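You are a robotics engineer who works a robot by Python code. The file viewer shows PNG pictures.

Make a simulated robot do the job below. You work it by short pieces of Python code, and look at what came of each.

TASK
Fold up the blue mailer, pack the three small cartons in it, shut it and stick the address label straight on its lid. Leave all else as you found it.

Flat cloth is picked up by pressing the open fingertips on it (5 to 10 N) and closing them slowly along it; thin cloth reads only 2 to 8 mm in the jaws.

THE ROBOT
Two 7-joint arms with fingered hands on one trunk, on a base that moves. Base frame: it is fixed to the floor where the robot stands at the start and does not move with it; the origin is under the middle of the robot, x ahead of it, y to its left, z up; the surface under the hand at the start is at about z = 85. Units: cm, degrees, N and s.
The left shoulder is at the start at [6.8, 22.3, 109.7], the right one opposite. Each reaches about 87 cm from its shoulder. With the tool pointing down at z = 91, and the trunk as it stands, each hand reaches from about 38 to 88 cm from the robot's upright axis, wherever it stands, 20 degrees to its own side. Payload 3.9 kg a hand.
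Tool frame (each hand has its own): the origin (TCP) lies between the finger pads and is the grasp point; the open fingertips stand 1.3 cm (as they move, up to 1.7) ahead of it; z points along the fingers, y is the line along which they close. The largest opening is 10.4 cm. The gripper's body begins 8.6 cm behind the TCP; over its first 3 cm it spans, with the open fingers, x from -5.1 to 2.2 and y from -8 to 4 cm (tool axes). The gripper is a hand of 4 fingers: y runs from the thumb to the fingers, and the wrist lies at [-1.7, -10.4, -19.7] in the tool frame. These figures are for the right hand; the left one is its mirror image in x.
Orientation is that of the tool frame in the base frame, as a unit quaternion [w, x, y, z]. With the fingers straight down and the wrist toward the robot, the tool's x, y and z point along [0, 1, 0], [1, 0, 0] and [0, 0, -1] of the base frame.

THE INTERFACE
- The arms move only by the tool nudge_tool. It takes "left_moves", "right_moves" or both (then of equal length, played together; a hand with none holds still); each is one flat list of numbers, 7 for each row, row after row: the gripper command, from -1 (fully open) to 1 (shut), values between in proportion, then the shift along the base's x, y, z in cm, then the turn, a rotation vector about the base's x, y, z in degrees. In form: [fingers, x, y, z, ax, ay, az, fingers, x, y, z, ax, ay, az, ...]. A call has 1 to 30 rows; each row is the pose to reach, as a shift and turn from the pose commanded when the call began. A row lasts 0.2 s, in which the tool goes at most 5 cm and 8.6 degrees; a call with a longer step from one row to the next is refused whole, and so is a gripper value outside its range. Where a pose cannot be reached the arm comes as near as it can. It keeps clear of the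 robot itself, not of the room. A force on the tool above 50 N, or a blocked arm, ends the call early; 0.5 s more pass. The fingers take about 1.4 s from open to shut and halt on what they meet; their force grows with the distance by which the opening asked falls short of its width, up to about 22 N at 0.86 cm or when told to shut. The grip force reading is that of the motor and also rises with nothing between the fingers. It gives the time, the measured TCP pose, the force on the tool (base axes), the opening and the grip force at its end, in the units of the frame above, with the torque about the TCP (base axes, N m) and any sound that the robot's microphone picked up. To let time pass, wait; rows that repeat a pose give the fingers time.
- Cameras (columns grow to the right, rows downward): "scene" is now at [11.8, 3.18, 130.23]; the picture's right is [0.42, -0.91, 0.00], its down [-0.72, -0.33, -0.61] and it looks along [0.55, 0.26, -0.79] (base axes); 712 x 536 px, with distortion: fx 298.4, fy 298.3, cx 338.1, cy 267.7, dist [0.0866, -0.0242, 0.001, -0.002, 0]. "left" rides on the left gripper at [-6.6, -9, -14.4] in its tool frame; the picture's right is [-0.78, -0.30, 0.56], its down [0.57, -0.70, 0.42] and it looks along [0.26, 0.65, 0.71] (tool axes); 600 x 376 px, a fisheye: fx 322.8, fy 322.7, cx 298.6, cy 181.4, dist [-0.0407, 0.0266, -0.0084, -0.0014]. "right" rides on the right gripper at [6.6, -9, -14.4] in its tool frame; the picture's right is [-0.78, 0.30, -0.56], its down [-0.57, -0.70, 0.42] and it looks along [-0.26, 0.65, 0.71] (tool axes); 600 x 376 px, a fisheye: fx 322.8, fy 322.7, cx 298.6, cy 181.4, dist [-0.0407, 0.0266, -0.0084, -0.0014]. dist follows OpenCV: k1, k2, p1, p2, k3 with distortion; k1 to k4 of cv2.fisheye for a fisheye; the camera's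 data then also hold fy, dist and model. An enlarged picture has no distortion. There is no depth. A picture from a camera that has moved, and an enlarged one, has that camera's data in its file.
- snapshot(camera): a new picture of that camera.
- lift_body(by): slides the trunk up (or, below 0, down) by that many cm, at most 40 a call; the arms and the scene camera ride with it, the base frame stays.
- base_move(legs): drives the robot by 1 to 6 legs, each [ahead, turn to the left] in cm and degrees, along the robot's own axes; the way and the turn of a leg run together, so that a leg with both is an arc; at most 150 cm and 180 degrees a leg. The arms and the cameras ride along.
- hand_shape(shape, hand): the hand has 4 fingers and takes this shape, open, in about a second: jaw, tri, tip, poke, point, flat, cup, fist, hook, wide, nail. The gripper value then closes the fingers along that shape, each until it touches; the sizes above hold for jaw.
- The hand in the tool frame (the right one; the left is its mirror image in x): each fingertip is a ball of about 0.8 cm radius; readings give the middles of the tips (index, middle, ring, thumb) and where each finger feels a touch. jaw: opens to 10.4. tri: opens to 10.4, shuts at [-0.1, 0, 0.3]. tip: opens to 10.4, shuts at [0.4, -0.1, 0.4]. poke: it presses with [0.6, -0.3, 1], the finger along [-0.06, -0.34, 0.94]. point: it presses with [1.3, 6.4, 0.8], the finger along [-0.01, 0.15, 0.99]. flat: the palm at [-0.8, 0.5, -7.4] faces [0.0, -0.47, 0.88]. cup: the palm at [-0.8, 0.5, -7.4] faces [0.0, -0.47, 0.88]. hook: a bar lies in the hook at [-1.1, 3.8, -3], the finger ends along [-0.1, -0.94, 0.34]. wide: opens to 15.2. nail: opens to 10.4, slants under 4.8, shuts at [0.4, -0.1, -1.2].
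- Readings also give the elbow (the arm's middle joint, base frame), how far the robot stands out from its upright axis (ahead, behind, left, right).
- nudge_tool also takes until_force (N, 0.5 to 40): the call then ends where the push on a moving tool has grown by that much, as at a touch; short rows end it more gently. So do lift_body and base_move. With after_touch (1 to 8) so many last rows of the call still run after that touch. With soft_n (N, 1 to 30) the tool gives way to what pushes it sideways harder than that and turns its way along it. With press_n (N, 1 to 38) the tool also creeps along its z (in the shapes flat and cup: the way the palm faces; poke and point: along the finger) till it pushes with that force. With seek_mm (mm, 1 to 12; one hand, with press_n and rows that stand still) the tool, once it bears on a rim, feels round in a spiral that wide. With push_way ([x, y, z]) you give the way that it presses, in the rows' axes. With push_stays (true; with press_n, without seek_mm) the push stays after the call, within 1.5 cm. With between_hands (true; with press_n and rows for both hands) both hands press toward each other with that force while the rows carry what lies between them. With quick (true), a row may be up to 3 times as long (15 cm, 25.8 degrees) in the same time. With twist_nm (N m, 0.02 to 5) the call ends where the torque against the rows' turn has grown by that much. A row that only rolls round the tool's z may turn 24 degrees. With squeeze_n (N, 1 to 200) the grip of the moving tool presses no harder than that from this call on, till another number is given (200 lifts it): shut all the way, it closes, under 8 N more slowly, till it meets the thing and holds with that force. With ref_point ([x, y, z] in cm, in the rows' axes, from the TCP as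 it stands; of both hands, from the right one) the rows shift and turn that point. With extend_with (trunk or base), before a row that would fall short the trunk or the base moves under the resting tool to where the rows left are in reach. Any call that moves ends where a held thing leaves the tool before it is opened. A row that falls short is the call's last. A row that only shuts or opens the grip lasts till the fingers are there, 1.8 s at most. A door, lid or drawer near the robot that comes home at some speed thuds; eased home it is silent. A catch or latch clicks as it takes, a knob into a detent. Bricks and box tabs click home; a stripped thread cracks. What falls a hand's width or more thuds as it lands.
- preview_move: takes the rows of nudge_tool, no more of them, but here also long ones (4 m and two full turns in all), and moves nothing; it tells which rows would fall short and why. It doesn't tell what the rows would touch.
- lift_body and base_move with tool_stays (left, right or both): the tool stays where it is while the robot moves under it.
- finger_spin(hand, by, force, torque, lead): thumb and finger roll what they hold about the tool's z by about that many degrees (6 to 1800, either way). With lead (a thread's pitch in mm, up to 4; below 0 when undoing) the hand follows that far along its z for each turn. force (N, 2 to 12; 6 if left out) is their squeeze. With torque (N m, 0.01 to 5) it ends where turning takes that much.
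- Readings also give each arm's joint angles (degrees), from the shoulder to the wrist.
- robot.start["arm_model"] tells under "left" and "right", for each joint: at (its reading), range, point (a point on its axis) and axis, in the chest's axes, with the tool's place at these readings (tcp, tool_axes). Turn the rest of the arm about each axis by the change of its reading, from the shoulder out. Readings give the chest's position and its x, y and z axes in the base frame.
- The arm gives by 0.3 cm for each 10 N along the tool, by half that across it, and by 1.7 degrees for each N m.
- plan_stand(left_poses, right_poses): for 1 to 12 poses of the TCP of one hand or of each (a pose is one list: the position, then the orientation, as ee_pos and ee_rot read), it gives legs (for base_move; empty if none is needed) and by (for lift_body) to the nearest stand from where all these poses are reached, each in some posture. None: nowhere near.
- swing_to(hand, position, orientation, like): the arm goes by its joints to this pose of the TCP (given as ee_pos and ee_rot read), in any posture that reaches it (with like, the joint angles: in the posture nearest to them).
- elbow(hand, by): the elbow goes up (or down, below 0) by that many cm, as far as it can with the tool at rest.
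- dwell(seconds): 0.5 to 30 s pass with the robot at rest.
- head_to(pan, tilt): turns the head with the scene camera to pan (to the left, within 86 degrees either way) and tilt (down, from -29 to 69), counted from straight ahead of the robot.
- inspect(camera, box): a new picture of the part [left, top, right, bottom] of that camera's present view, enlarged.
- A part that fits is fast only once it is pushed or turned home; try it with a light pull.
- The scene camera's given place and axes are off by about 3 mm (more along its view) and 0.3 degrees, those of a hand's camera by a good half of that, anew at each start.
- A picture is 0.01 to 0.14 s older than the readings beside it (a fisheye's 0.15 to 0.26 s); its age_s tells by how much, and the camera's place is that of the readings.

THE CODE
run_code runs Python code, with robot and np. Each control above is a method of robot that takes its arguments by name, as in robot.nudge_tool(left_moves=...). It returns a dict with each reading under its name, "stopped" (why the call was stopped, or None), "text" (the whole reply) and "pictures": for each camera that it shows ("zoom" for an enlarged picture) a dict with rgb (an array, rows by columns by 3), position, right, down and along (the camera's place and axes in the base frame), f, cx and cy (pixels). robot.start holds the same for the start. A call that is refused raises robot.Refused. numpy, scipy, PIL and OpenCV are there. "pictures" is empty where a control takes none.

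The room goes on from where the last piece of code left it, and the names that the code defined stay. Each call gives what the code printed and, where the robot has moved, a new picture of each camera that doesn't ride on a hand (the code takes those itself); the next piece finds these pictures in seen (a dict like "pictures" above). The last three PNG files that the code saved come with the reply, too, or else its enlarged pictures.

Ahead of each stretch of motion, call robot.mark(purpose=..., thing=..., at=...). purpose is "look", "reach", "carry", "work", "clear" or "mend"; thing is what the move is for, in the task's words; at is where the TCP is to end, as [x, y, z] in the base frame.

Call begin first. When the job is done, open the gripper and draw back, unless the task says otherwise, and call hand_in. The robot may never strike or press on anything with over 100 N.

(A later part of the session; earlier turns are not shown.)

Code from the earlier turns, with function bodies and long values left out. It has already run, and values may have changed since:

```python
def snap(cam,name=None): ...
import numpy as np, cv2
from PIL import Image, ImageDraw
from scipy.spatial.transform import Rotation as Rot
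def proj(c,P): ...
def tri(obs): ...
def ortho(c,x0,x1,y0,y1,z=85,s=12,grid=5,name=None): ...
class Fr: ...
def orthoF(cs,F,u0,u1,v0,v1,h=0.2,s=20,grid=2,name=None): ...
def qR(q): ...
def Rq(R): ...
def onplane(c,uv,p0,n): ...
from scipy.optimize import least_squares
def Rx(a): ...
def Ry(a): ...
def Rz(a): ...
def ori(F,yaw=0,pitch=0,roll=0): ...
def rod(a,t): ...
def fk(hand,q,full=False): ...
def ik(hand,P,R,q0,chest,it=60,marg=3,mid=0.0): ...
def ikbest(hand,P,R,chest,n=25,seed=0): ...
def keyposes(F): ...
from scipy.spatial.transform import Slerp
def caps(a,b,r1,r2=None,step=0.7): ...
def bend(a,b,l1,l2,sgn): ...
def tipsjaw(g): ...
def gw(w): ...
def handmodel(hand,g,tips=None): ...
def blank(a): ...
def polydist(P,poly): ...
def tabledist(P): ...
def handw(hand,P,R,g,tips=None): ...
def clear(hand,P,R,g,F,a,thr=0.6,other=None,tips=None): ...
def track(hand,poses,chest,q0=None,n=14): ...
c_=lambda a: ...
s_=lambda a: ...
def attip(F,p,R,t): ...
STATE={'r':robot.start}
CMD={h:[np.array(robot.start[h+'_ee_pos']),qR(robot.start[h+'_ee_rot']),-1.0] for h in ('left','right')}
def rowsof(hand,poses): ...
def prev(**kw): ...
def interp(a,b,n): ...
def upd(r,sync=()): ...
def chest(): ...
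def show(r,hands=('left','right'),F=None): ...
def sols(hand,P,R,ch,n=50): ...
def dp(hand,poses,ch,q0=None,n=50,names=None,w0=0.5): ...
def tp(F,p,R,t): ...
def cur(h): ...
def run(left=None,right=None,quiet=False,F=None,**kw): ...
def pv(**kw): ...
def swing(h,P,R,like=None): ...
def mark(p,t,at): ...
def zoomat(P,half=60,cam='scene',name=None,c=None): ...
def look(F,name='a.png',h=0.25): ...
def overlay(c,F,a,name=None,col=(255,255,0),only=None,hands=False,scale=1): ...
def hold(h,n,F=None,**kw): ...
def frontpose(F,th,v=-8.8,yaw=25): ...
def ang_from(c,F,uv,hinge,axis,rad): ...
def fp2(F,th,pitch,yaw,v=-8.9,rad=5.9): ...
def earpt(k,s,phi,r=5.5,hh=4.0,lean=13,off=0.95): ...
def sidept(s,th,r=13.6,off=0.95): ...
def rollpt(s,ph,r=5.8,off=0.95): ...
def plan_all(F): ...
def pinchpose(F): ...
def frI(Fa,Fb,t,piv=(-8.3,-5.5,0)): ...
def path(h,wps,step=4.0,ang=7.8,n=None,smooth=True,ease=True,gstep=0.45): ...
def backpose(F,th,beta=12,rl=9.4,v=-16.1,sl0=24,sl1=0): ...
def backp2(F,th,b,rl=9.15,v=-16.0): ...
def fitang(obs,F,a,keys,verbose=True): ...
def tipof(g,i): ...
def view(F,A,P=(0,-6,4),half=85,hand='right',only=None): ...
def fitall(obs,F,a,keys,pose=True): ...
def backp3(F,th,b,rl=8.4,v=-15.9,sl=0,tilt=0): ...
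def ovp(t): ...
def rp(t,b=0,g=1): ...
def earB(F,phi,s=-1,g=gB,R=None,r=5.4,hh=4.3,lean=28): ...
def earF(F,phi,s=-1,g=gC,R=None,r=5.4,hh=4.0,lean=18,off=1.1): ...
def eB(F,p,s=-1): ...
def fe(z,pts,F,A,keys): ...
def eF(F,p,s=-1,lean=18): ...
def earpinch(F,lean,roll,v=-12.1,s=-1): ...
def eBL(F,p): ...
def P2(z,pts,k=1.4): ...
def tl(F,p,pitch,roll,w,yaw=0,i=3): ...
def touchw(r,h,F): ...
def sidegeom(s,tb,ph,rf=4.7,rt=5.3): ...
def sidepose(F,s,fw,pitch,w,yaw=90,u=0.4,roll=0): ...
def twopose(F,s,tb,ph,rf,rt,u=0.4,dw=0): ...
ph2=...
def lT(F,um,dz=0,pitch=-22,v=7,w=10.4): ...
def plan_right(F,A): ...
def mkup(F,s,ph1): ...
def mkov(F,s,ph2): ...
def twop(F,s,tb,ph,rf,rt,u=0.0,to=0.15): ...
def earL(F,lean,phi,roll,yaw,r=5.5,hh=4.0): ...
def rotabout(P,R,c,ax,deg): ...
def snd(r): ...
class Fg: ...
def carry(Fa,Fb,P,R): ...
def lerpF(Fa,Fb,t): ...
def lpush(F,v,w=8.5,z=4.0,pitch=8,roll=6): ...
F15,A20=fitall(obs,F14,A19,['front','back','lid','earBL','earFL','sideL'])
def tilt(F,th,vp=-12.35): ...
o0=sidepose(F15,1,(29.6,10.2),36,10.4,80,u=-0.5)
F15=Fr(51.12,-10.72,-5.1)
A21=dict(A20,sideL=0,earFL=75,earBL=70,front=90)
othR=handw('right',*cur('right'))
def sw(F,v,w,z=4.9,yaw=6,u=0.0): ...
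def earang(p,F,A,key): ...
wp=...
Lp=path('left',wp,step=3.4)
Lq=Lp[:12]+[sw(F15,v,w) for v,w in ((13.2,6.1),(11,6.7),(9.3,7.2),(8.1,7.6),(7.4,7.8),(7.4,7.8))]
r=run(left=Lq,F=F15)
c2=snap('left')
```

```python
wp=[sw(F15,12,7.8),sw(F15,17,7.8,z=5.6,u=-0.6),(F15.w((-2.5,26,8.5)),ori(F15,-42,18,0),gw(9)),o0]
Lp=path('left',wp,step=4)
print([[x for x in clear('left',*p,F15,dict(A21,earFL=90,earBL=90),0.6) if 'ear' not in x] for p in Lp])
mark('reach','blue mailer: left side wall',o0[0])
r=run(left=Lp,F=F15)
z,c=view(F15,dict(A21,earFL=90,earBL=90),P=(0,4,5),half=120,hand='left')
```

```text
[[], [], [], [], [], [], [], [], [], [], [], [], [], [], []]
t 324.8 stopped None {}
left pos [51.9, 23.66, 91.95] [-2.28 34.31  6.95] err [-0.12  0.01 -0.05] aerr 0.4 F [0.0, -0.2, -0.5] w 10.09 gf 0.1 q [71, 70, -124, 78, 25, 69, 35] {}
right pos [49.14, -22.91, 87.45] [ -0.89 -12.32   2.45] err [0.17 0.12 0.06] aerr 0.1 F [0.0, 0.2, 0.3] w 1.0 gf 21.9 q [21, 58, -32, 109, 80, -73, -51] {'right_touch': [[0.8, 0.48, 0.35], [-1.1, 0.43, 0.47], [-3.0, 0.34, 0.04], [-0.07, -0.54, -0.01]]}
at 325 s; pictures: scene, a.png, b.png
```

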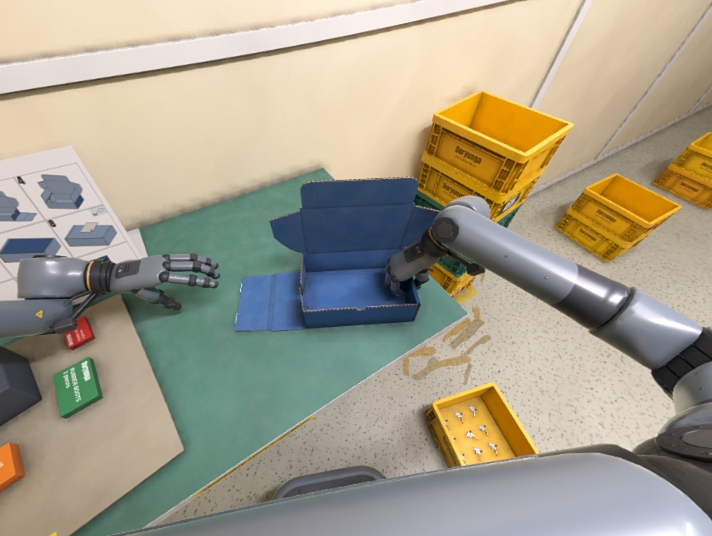

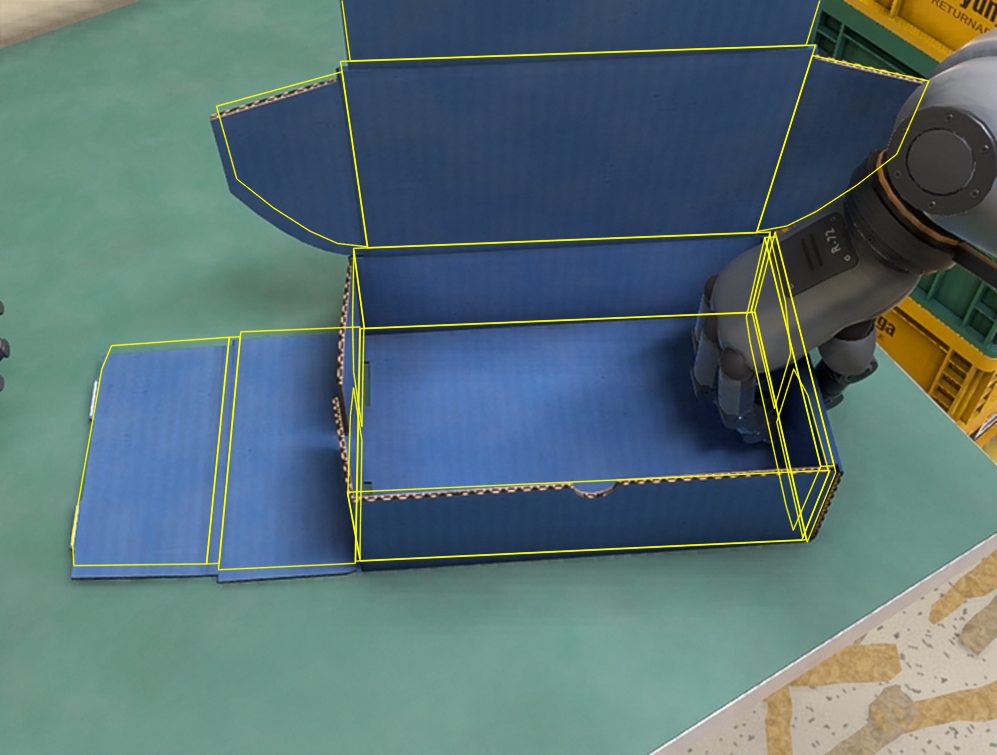

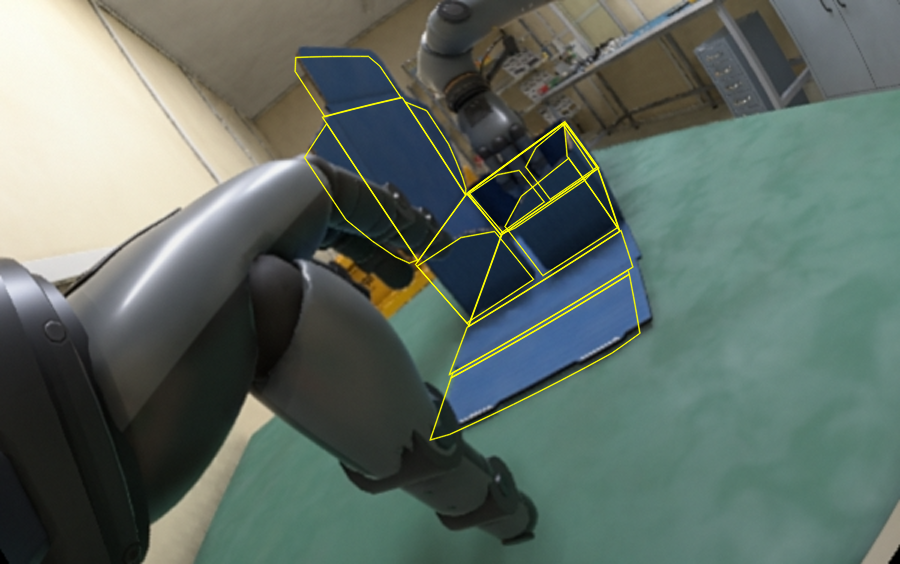

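```python
obs=P2(z,[((72,577),'innerL',(-7.35,27.25)),((218,582),'sideL',(-8,19.5)),((354,573),'sideL',(-8,12.22)),((350,497),'front',(-15.15,11.95)),((824,472),'front',(-15.15,-11.95)),((839,474),'sideR',(-8,-19.5)),((211,118),'flapL',(27.6,17.4)),((922,79),'flapR',(27.6,-17.4)),((350,254),'earBL',(14.95,11.95)),((335,399),'earFL',(-13.4,19.4))],1.4)
F16,A22=fitall(obs,F15,dict(A21,earBL=83,earFL=82),['front','back','lid','earFL','sideR'])
S=snap('scene');z1=zoomat(F16.w((-5,-11,5)),32,c=S);overlay(z1,F16,A22,'b.png',scale=1.4,only=['floor','innerR','sideR','front'])
overlay(z,F16,A22,'a.png',scale=1.4)
Ft=tilt(F16,20)
ins=[sidepose(F16,1,fw,pi,10.4,80,u=-0.3) for fw,pi in (((27.5,10.3),41),((25,10.6),44),((23.2,10.9),45))]
low=[sidepose(F16,1,fw,pi,w,yw,u=-0.2) for fw,pi,w,yw in (((22.4,11.0),46,10.0,81),((21.2,11.0),48,9.2,82),((19.8,10.9),51,8.3,83),((18.5,11.0),54,7.4,84))]
phL=[(65,33,58,6.3,86,0,4.7),(76,37,60,6.1,88,0.1,4.7),(85,41,60,6.1,90,0.1,4.7)]
upL=mkup(F16,1,phL);ovL=[twop(F16,1,*q,u=0.1,to=0.1) for q in ph2]
print([np.round(sidegeom(1,*q[:2])[0],1) for q in phL])
pv(left=ins+low+upL+ovL)
```

```text
F [ 50.76 -10.57] -4.11 {'front': np.float64(91.5), 'back': np.float64(86.2), 'lid': np.float64(11.8), 'earFL': np.float64(83.3), 'sideR': np.float64(88.9)} res [-1, 2, -1, -1, 1, 0, -2, 1, 4, -2, 0, 0, -1, -2, 1, 2, -1, 0, 0, -1]
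[array([15.7, 12.2]), array([13. , 12.6]), array([10.7, 12.4])]
left 23 ['every row is in reach']
at 325 s; pictures: scene, b.png, a.png
```

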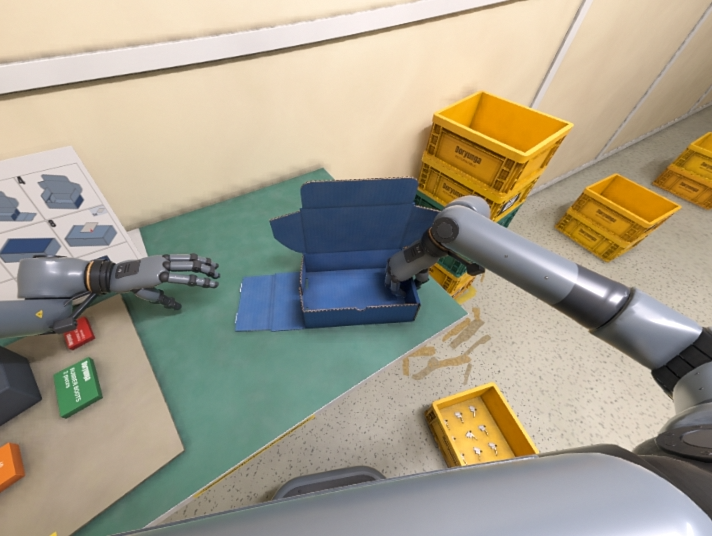

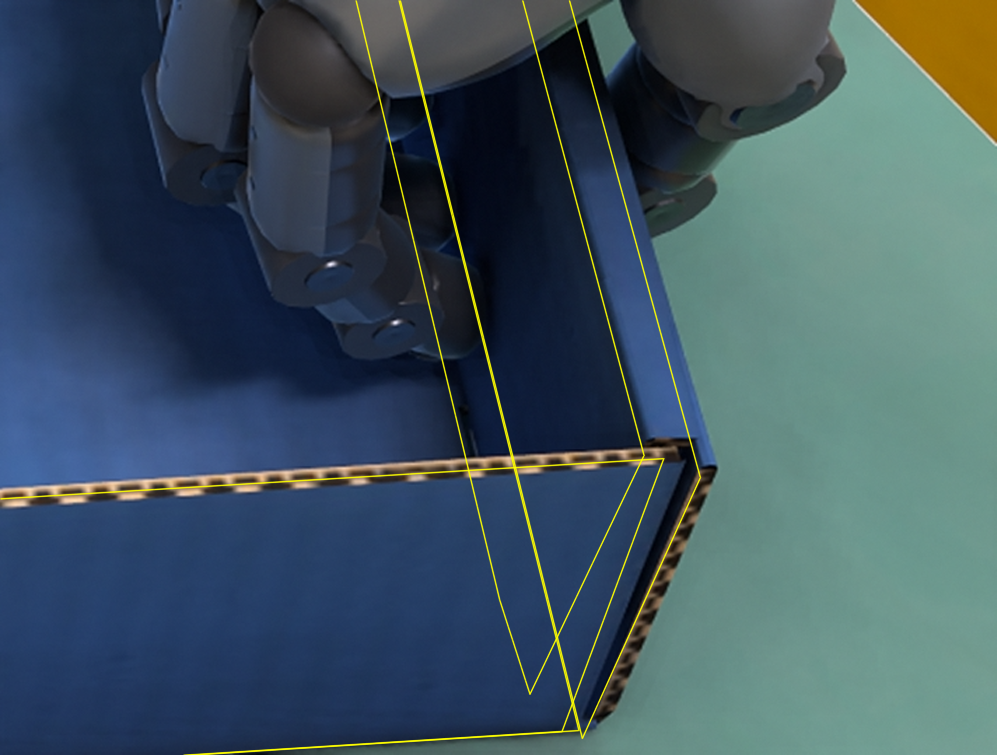

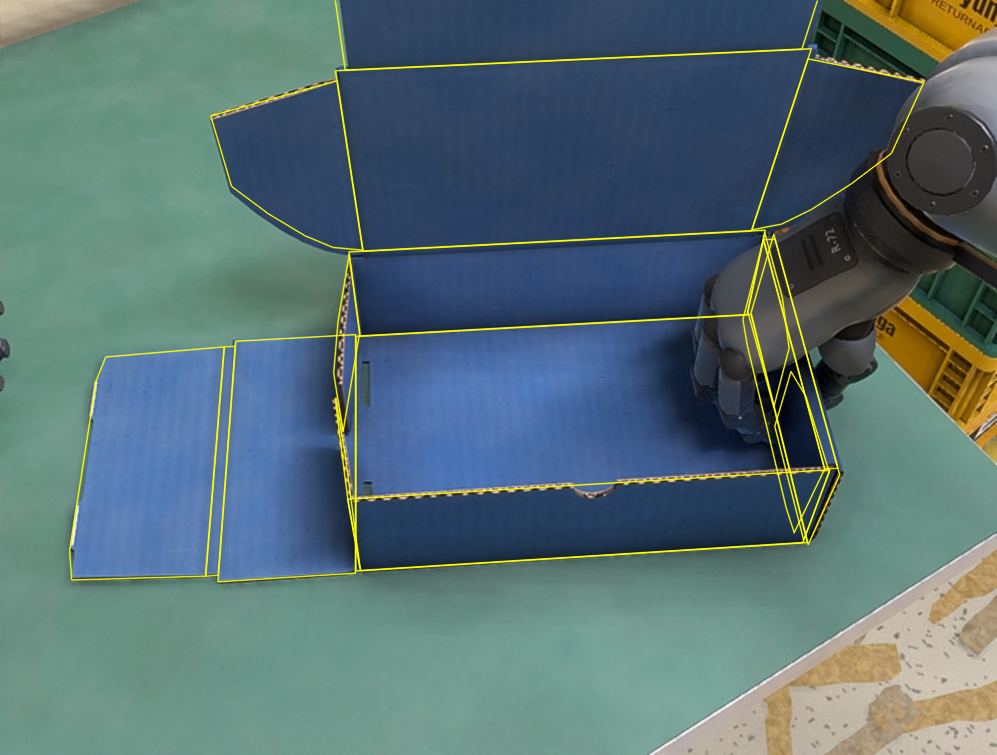

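```python
rr=STATE['r']
def tipsw(r,h): return np.array(r[h+'_ee_pos'])+np.array(r[h+'_fingertips'])@qR(r[h+'_ee_rot']).T
def drawtips(z,T,name,scale=1.2):
    im=cv2.resize(z['rgb'],None,fx=scale,fy=scale).copy()
    for t in T:
        uv=proj(z,t[None])[0]*scale;rad=0.8*z['f']/np.dot(t-z['position'],z['along'])*scale
        cv2.circle(im,(int(uv[0]),int(uv[1])),int(rad),(255,255,0),1)
    Image.fromarray(im).save(name)
S=snap('scene');TL=tipsw(rr,'left');TR=tipsw(rr,'right')
z1=zoomat(TL[1],35,c=S);drawtips(z1,TL,'a.png')
z2=zoomat(TR[1],35,c=S);drawtips(z2,TR,'b.png')
cL=snap('left');z3=zoomat(F16.w((0,14,3)),110,cam='left',c=cL);overlay(z3,F16,A22,'c.png',scale=1.4)
print(np.round(F16.l(TR),2))
```

```text
[[ -1.59 -11.55   2.08]
 [  0.34 -11.51   2.  ]
 [  2.31 -11.36   2.42]
 [ -0.63 -13.56   2.39]]
at 325 s; pictures: a.png, b.png, c.png
```

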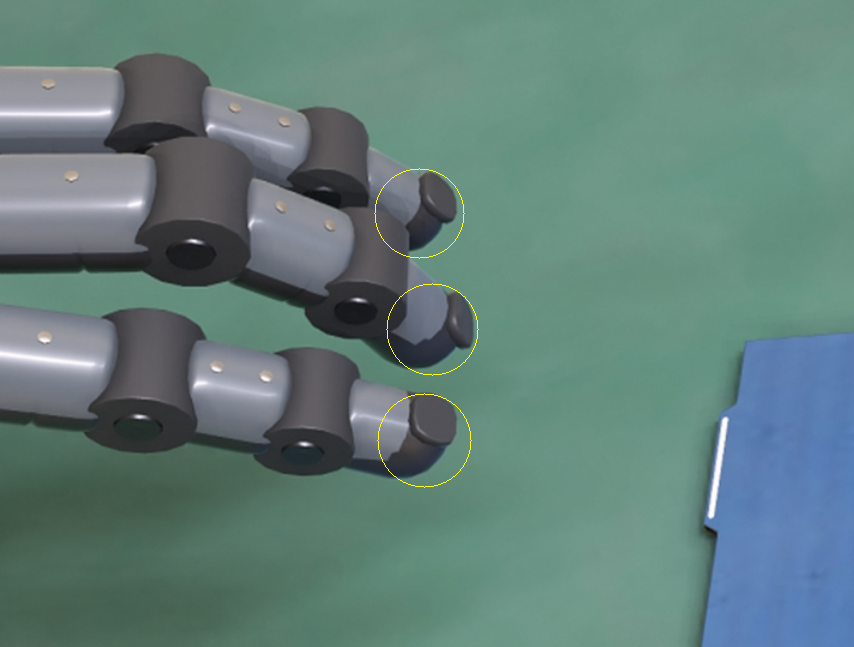

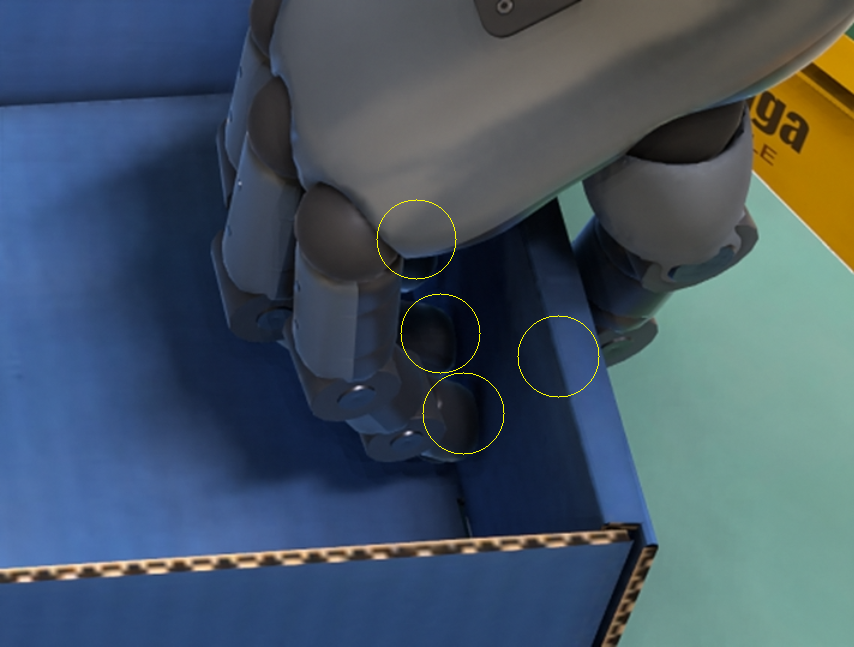

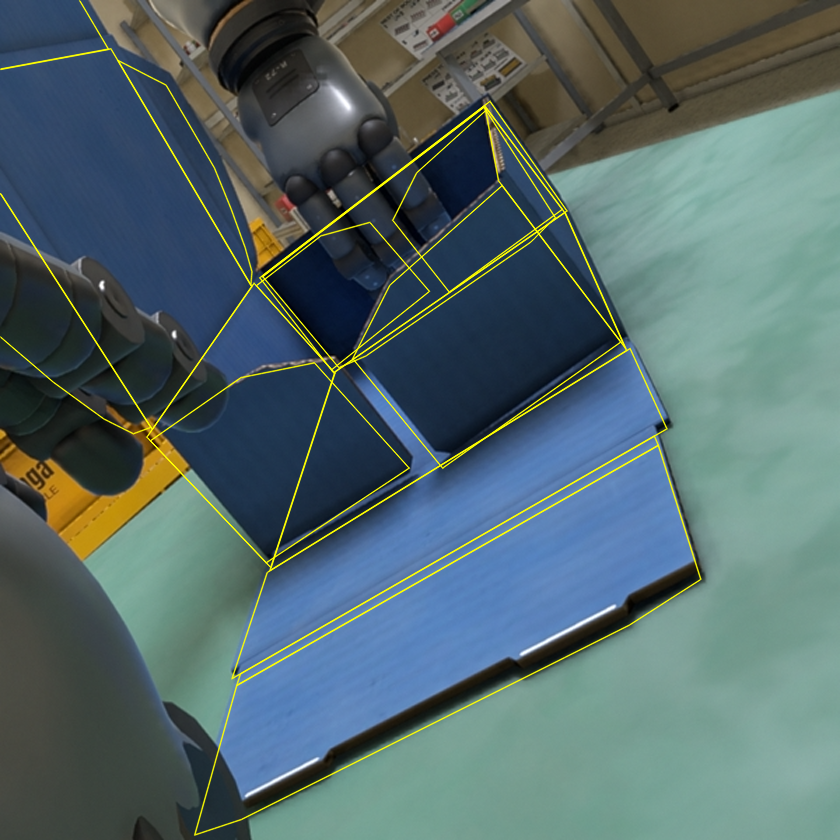

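```python
F17=Fr(*F16.w((-0.1,-0.25,0))[:2],F16.a)
Pr,Rr,_=cur('right')
Rrows=[]
for th,dz in ((0,0.3),(2,0.55),(7,0.55),(13,0.55),(18,0.55),(20.5,0.55),(20.5,0.55)):
    P,R=carry(F16,tilt(F16,th,-13.0),Pr,Rr);Rrows.append((P-[0,0,dz],R,1.0))
pv(right=Rrows)
mark('work','blue mailer: tipped up on its right edge',Rrows[-1][0])
r=run(right=Rrows,F=F16)
Ft=tilt(F16,20,-12.6)
z,c=view(Ft,A22,P=(0,4,5),half=130,hand='left')
```

```text
right 7 ['every row is in reach']
t 326.4 stopped None {}
left pos [51.87, 23.79, 92.04] [-1.36 34.35  7.04] err [-0.15  0.14  0.04] aerr 0.4 F [0.2, 0.8, -0.3] w 10.09 gf 0.0 q [72, 70, -125, 78, 25, 69, 35] {}
right pos [49.09, -23.56, 87.35] [ -0.74 -13.08   2.35] err [0.18 0.33 0.5 ] aerr 0.7 F [-1.3, 3.3, 7.1] w 1.04 gf 22.3 q [13, 56, -20, 101, 100, -70, -72] {'right_touch': [[0.87, 0.59, 0.13], [-1.09, 0.49, 0.32], [-3.05, 0.52, -0.06], [-0.09, -0.37, 0.27]]}
at 326 s; pictures: scene, a.png, b.png
```

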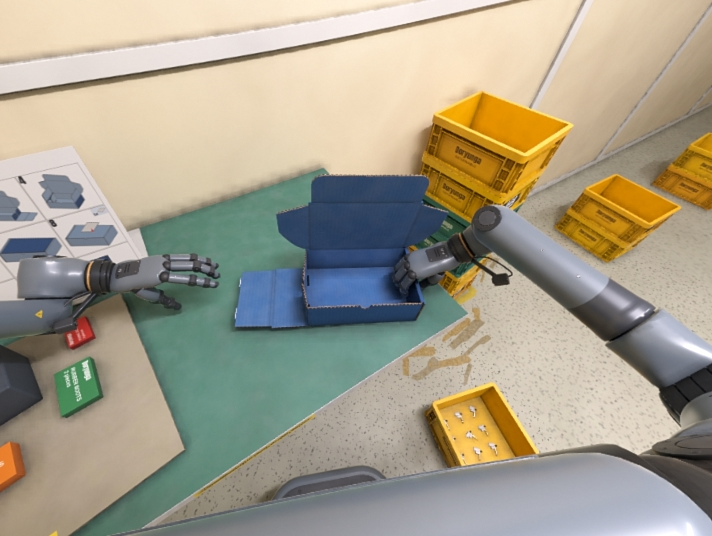

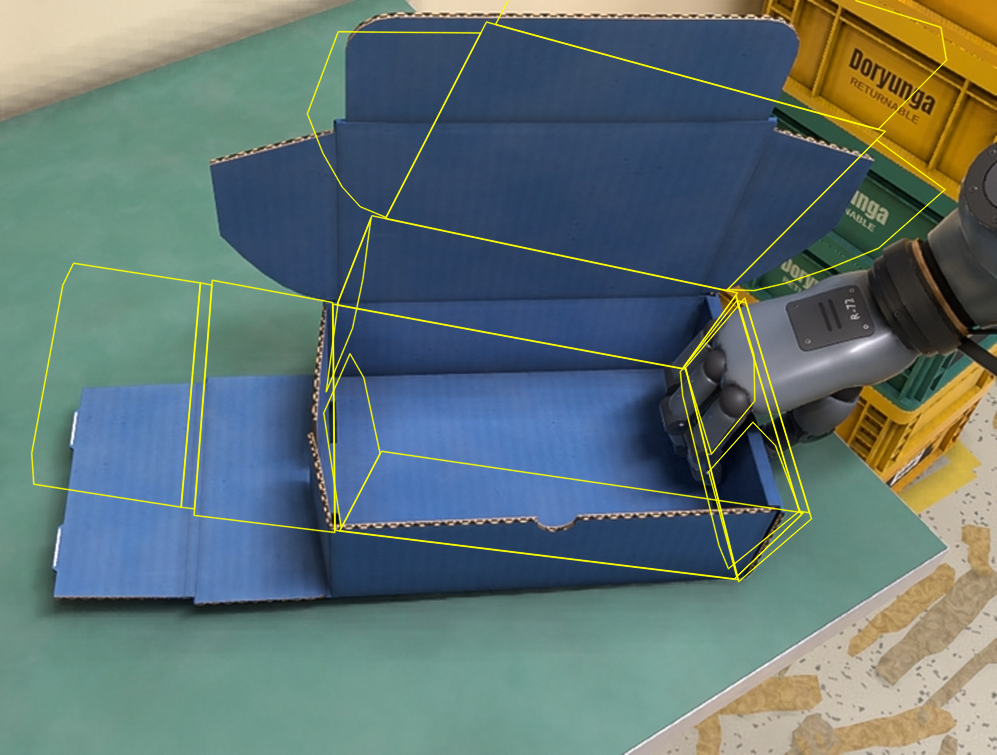

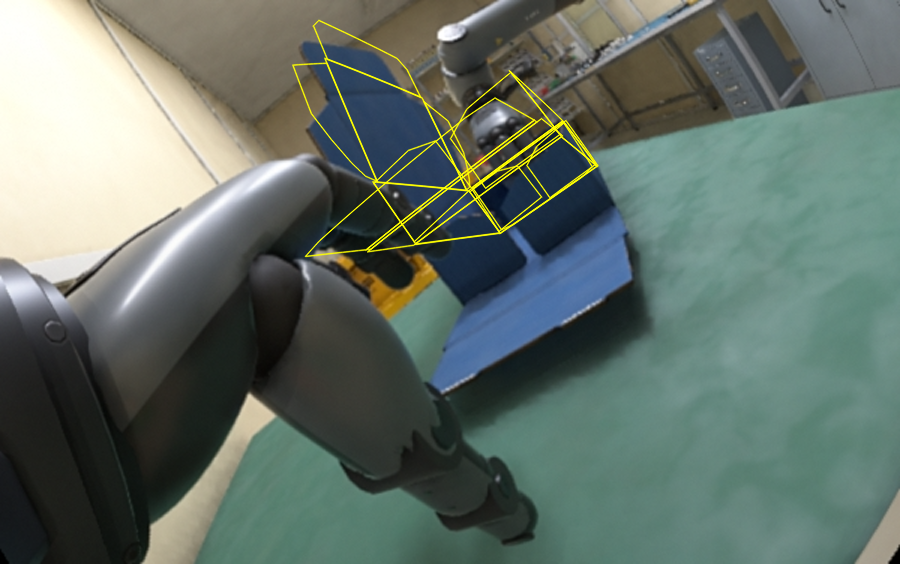

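```python
Pr,Rr,_=cur('right');pc=Pr+Rr@np.array([0,0,0.25])
Rrows=[]
for k in (0.2,0.45,0.7,0.9,1,1):
    P,R=rotabout(Pr,Rr,pc,F16.R[:,0],28*k);Rrows.append((P+F16.R@[0,-0.35*k,0],R,1.0))
print(clear('right',*Rrows[-1],tilt(F16,18,-13.2),A22,0.8));pv(right=Rrows)
r=run(right=Rrows,F=F16)
z,c=view(tilt(F16,15,-12.6),A22,P=(0,4,5),half=130,hand='left')
```

```text
['earFR/indexP -1.1', 'earBR/ringM -1.0', 'sideR/middleP -1.1', 'spineR/ringP -1.2', 'innerR/ringP -1.1', 'table/thumb 0.2']
right 6 ['every row is in reach']
t 327.7 stopped None {}
left pos [51.99, 23.69, 92.02] [-1.23 34.26  7.02] err [-0.03  0.04  0.02] aerr 0.3 F [0.0, 0.1, 0.3] w 10.09 gf 0.0 q [72, 70, -125, 79, 25, 69, 35] {}
right pos [48.81, -24.29, 87.09] [ -0.96 -13.82   2.09] err [-0.07  0.06  0.3 ] aerr 0.7 F [-0.3, -1.0, 2.7] w 1.0 gf 22.4 q [11, 45, -9, 79, 122, -84, -94] {'right_touch': [[0.74, 0.53, 0.22], [-1.18, 0.57, 0.15], [-3.0, 0.54, -0.06], [-0.14, -0.48, 0.23]]}
at 328 s; pictures: scene, a.png, b.png
```

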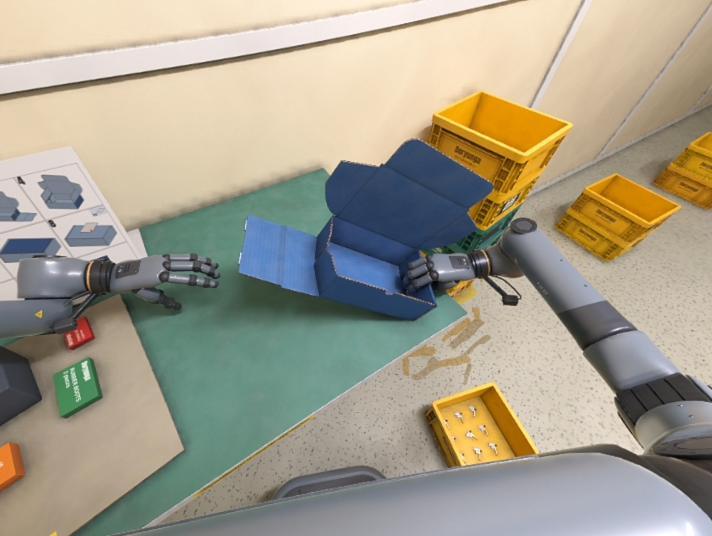

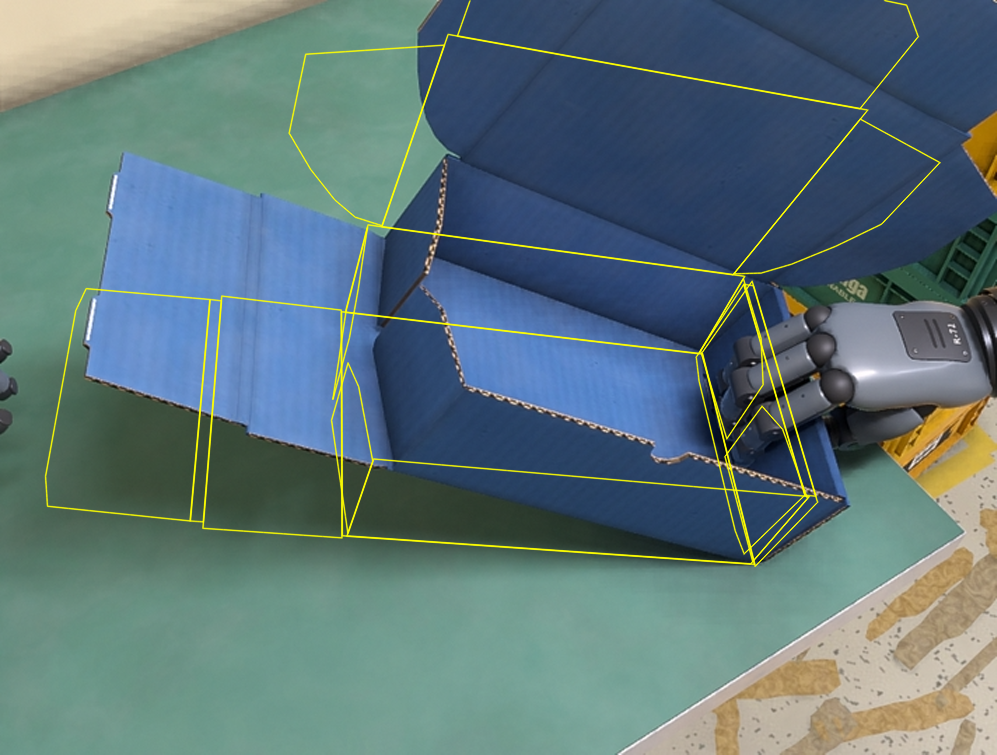

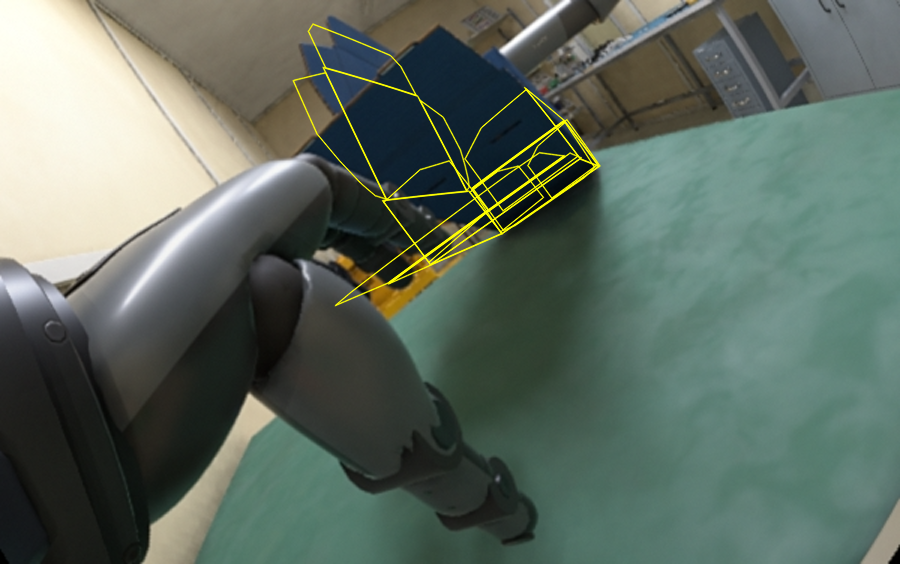

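```python
def fittilt(obs,F,A,th0,keys=()):
    def pt(bl,n,uv):
        p0=blank({})[n];M=np.linalg.lstsq(np.c_[p0[:,:2],np.ones(len(p0))],bl[n],rcond=None)[0];return np.r_[uv,1]@M
    def res(x):
        Fx=tilt(Fr(*x[:3]),x[3]);bl=blank(dict(A,**dict(zip(keys,x[4:]))))
        return np.concatenate([proj(c,Fx.w(pt(bl,n,q)+[0,0,0.1]))[0]-uv for c,uv,n,q in obs])
    o=least_squares(res,np.r_[F.o[:2],F.a,th0,[A.get(k,0) for k in keys]]);print(np.round(o.x,2),np.round(o.fun).astype(int).tolist());return Fr(*o.x[:3]),o.x[3]
obs=P2(z,[((86,376),'innerL',(-7.35,27.25)),((123,152),'innerL',(7.35,27.25)),((248,432),'sideL',(-8,19.5)),((262,193),'sideL',(8,19.5)),((466,387),'front',(-15.15,11.95)),((847,504),'sideR',(-8,-19.5)),((446,158),'earBL',(14.95,11.95)),((757,565),'sideR',(-8,-12.22))],1.4)
F18,th=fittilt(obs,F16,dict(A22,sideR=90),33,('sideL',))
```

```text
[ 50.87 -10.73  -4.26  30.57   1.4 ] [0, 1, 1, -1, 1, 1, 1, 1, -1, 0, 0, 1, -2, -4, 0, 0]
at 328 s; pictures: none, as the robot has not moved
```

```python
F17=Fr(*F18.w((-0.1,-0.25,0))[:2],F18.a)
Pa,Ra,_=cur('right')
Pb=F16.w((-0.8,-12.55,2.05));Rb=ori(F16,91.6,-9,0)
print(np.degrees(Rot.from_matrix(Ra@Rb.T).as_rotvec()))
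sl=Slerp([0,1],Rot.from_matrix([Ra,Rb]))
def rlow(k): return (Pa+(Pb-Pa)*min(1,k*1.15),sl(k).as_matrix(),1.0)
ins=[sidepose(F17,1,fw,pi,10.4,80,u=-0.3) for fw,pi in (((28.2,10.3),39),((25.5,10.6),43),((23.4,10.9),45))]
low=[sidepose(F17,1,fw,pi,w,yw,u=-0.2) for fw,pi,w,yw in (((23.1,10.9),45,10.4,80),((22.6,11.0),46,10.2,81),((21.9,11.0),47,9.8,81),((21.1,11.0),48,9.2,82),((20.2,10.9),50,8.5,83),((19.3,10.9),52,7.9,84),((18.6,11.0),54,7.4,84))]
ks=[0.04,0.12,0.2,0.28,0.38,0.5,0.62,0.76,0.9,1.0]
for p,k in zip(ins+low,ks):
    t=max(0,30.6-48*k);print(round(t),clear('left',*p,tilt(F17,t),dict(A22,sideL=0),0.5))
mark('work','blue mailer: left side wall up',low[-1][0])
r=run(left=(ins+low)[:6],right=[rlow(k) for k in ks[:6]],F=F17)
z,c=view(tilt(F18,10),dict(A22,sideL=20,rollL=5),P=(0,4,5),half=130,hand='left')
```

```text
[47.85677727 -4.4406218  -0.37508291]
29 []
25 []
21 []
17 ['innerL/middleM -1.0']
12 []
7 []
1 []
0 []
0 []
0 []
t 330.1 stopped None {}
left pos [50.72, 15.15, 92.17] [-1.97 26.05  7.17] err [-0.01  0.19  0.07] aerr 0.2 F [-0.3, 0.8, 0.0] w 9.67 gf 0.1 q [66, 66, -118, 85, 32, 65, 29] {'left_touch': [None, [0.99, 7.35, -4.24], None, None]}
right pos [48.92, -23.52, 87.37] [ -0.89 -12.65   2.37] err [-0.06  0.07  0.43] aerr 0.9 F [-1.7, -1.5, 5.4] w 0.92 gf 21.5 q [12, 55, -19, 98, 105, -71, -75] {'right_touch': [[0.79, 0.38, 0.16], [-1.05, 0.27, 0.25], [-3.03, 0.18, -0.02], [-0.16, -0.61, 0.2]]}
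at 330 s; pictures: scene, a.png, b.png
```

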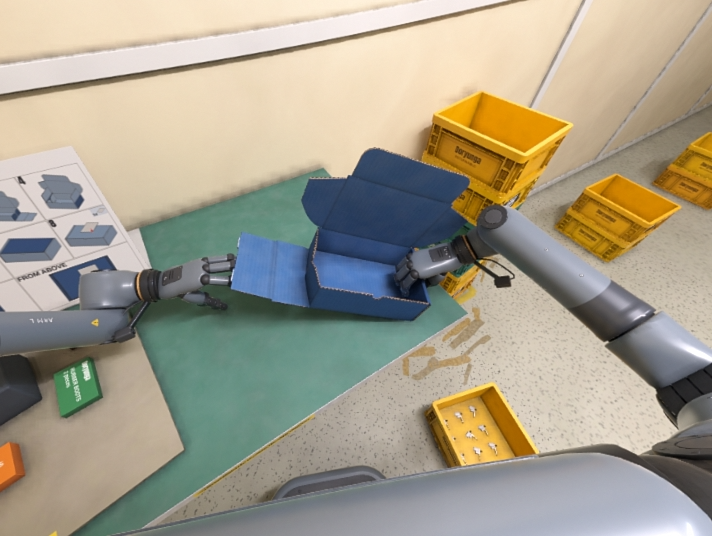

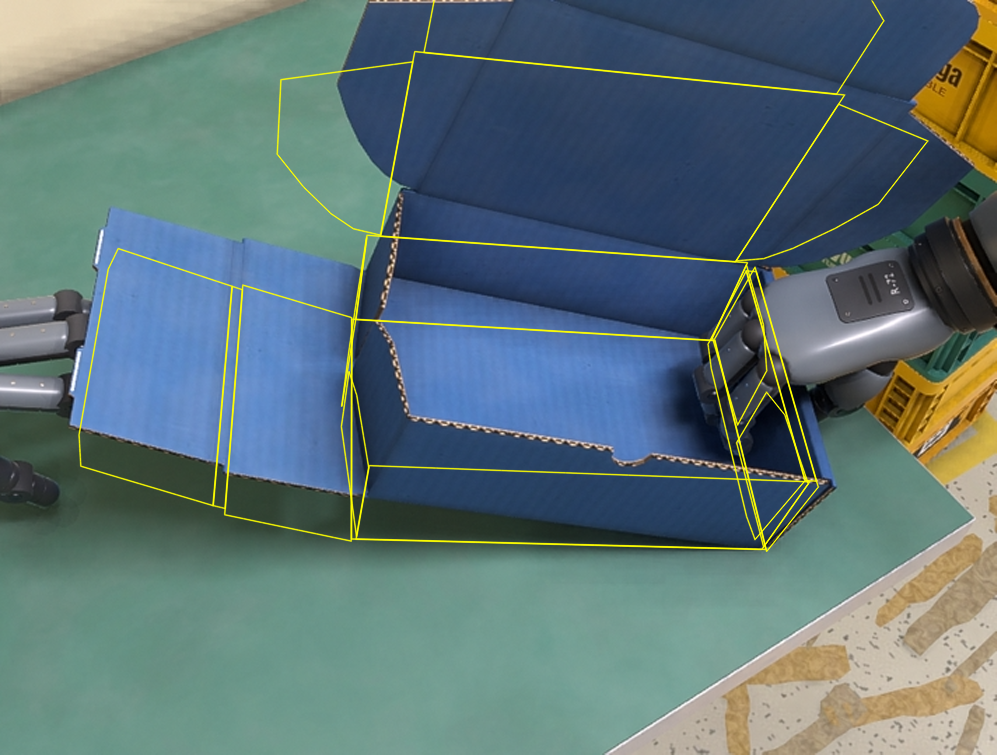

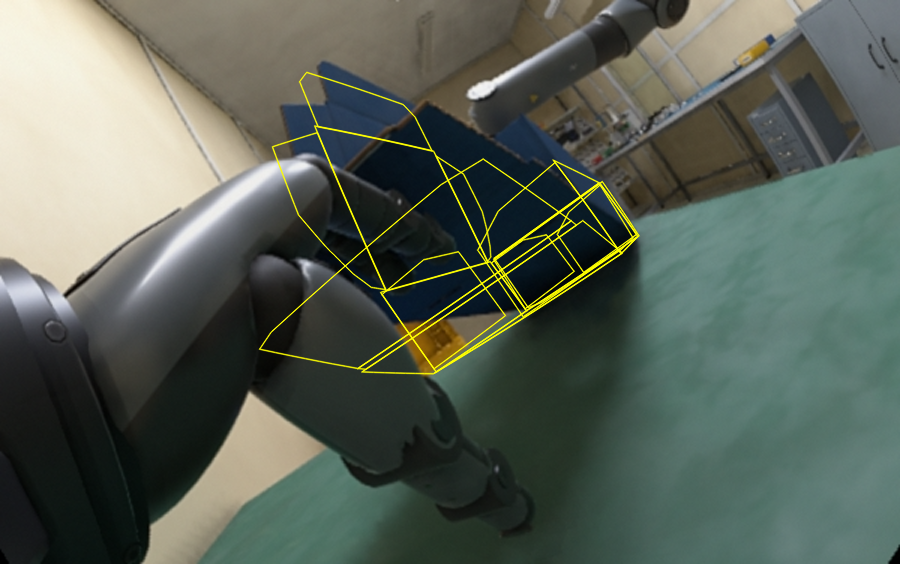

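```python
Rrows=[rlow(k) for k in (0.62,0.76,0.9,1.0)]+[(Pb+F16.R@[0,0.15,-0.1],ori(F16,91.6,-15,0),1.0)]*2
L=[low[2]]+low[3:]+[low[-1]]
r=run(left=L,right=Rrows,F=F17)
z,c=view(tilt(F18,5),dict(A22,sideL=45,rollL=10),P=(0,4,5),half=130,hand='left')
```

```text
t 332.5 stopped None {}
left pos [50.82, 10.65, 92.57] [-1.53 21.56  7.57] err [ 0.08  0.12 -0.02] aerr 0.2 F [0.0, 1.9, -0.6] w 7.39 gf 0.1 q [65, 59, -116, 82, 36, 70, 27] {'left_touch': [None, [0.98, 6.41, -0.4], None, None]}
right pos [49.12, -22.71, 87.29] [ -0.75 -11.83   2.29] err [0.04 0.17 0.34] aerr 0.7 F [-0.3, 0.8, 4.6] w 1.17 gf 22.3 q [24, 58, -36, 110, 76, -75, -47] {'right_touch': [[0.78, 0.43, 0.13], [-1.15, 0.31, 0.29], [-3.04, 0.21, 0.25], [-0.19, -0.63, -0.04]]}
at 333 s; pictures: scene, a.png, b.png
```

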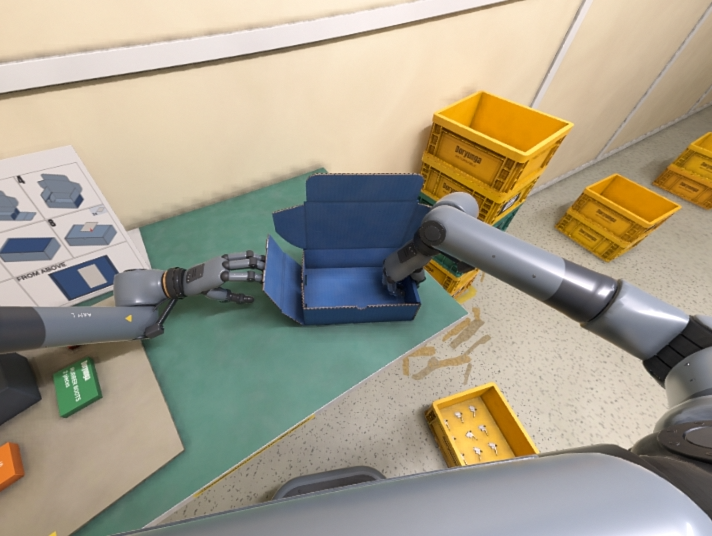

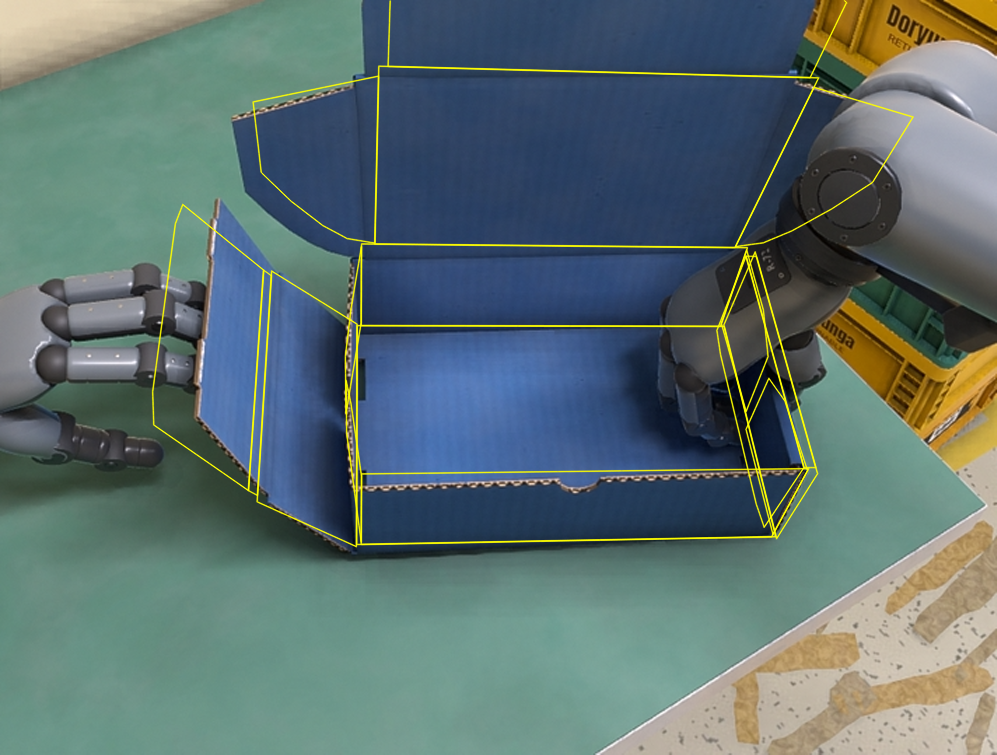

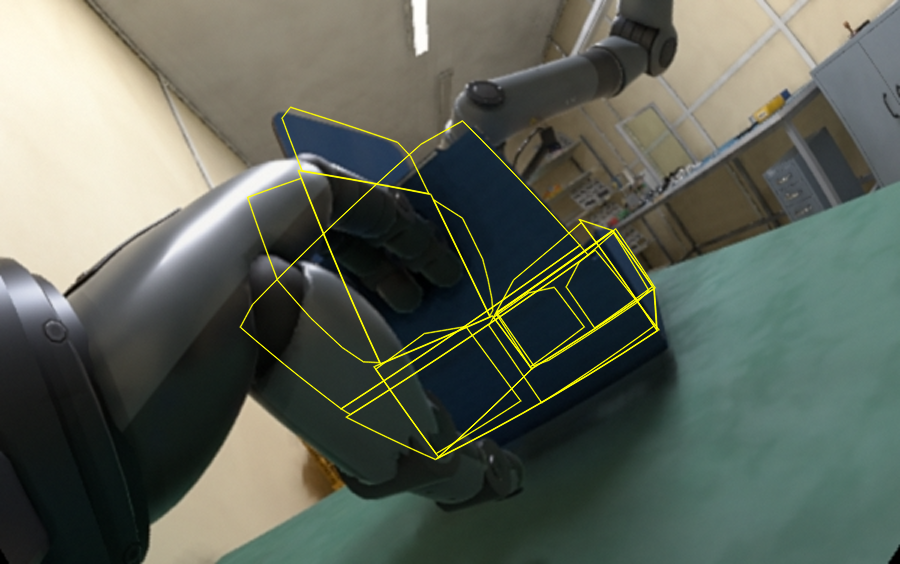

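```python
rr=STATE['r'];TR=F17.l(tipsw(rr,'right'));print(np.round(TR,2))
vth=TR[3,1]
A23=dict(A22,sideR=90,sideL=52,rollL=18,earFL=88,earBL=88,front=90,back=88,lid=10)
Rrows=[]
for w,pi,zf,dv in ((1.6,-15,1.6,0),(2.7,-14,1.3,0),(3.9,-13,1.15,-0.05),(5.1,-12,1.15,-0.15),(6.3,-12,1.15,-0.25),(7.0,-12,1.15,-0.3),(7.0,-12,1.15,-0.3)):
    R=ori(F17,91,pi,0);g=gw(w);T=tipsjaw(g)@(F17.R.T@R).T
    P=F17.w((-1.0,vth+dv-T[3,1],zf-T[1,2]));Rrows.append((P,R,g))
    print(np.round(F17.l(P),2),np.round(F17.l(P+R@tipsjaw(g)[1]),2),clear('right',P,R,g,F17,A23,0.5))
mark('work','blue mailer: hold the floor down',Rrows[-1][0])
CMD['right'][0]=CMD['right'][0].copy()
r=run(right=Rrows,F=F17)
r=run(right=[cur('right')]*3,press_n=15,push_way=[0,0,-1],push_stays=True,F=F17)
z,c=view(F18,A23,P=(0,4,5),half=130,hand='right')
```

```text
[[ -1.62 -11.09   1.96]
 [  0.29 -10.95   1.88]
 [  2.19 -11.02   2.22]
 [ -0.65 -13.11   2.52]]
[ -1.   -11.41   2.4 ] [ 0.07 -9.95  1.6 ] ['earFR/thumbM 0.3', 'sideR/thumbM -0.0', 'spineR/thumbP 0.1']
[ -1.   -10.89   2.21] [ 0.07 -8.89  1.3 ] ['floor/middle 0.3', 'earFR/thumbM 0.2', 'sideR/thumbP -0.1', 'spineR/thumbP -0.1', 'innerR/thumbP 0.3', 'table/middle 0.5']
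[ -1.   -10.37   2.16] [ 0.05 -7.76  1.15] ['floor/middle 0.2', 'earFR/thumbM 0.1', 'sideR/thumbM -0.2', 'spineR/thumbP -0.2', 'innerR/thumbP 0.2', 'table/middle 0.4']
[-1.   -9.89  2.24] [ 0.04 -6.68  1.15] ['floor/middle 0.1', 'earFR/thumbM 0.0', 'sideR/thumbM -0.4', 'spineR/thumbM -0.4', 'innerR/thumbP 0.2', 'table/middle 0.3']
[-1.   -9.42  2.36] [ 0.03 -5.62  1.15] ['floor/middle 0.2', 'earFR/thumbM -0.1', 'sideR/thumbM -0.6', 'spineR/thumbM -0.6', 'innerR/thumbM -0.0', 'table/middle 0.4']
[-1.   -9.14  2.44] [ 0.03 -5.    1.15] ['floor/middle 0.2', 'earFR/thumbM -0.2', 'sideR/thumbM -0.7', 'spineR/thumbM -0.7', 'innerR/thumbM -0.2', 'table/middle 0.4']
[-1.   -9.14  2.44] [ 0.03 -5.    1.15] ['floor/middle 0.2', 'earFR/thumbM -0.2', 'sideR/thumbM -0.7', 'spineR/thumbM -0.7', 'innerR/thumbM -0.2', 'table/middle 0.4']
t 334.4 stopped None {}
left pos [50.82, 10.52, 92.61] [-1.52 21.44  7.61] err [ 0.08 -0.01  0.02] aerr 0.2 F [-0.6, 2.3, -0.4] w 7.34 gf 0.0 q [65, 59, -116, 82, 36, 70, 27] {'left_touch': [[-1.64, 4.69, 1.15], None, None, None]}
right pos [49.18, -19.82, 87.6] [-0.91 -8.94  2.6 ] err [0.11 0.19 0.16] aerr 0.7 F [-0.3, -1.4, 2.8] w 7.45 gf 0.0 q [25, 55, -37, 110, 76, -74, -45] {'right_touch': [[1.48, 4.88, 1.18], None, None, None]}
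t 335.5 stopped None {}
left pos [50.66, 10.61, 92.57] [-1.69 21.51  7.57] err [-0.08  0.08 -0.02] aerr 0.2 F [0.9, 3.4, -2.0] w 7.26 gf 0.0 q [65, 59, -116, 82, 36, 70, 27] {'left_mean force': [0.65, 2.72, -1.72], 'left_touch': [[-1.4, 4.82, 1.11], [1.07, 6.06, -0.38], None, None]}
right pos [49.09, -19.58, 87.47] [-1.02 -8.71  2.47] err [0. 0. 0.] aerr 0.0 F [-1.4, -2.0, 13.7] w 7.07 gf 0.0 q [25, 55, -37, 110, 76, -74, -46] {'right_mean force': [-0.95, -2.17, 10.39], 'right_touch': [[1.53, 4.92, 1.21], None, None, [0.2, -3.62, -4.4]]}
at 336 s; pictures: scene, a.png, b.png
```

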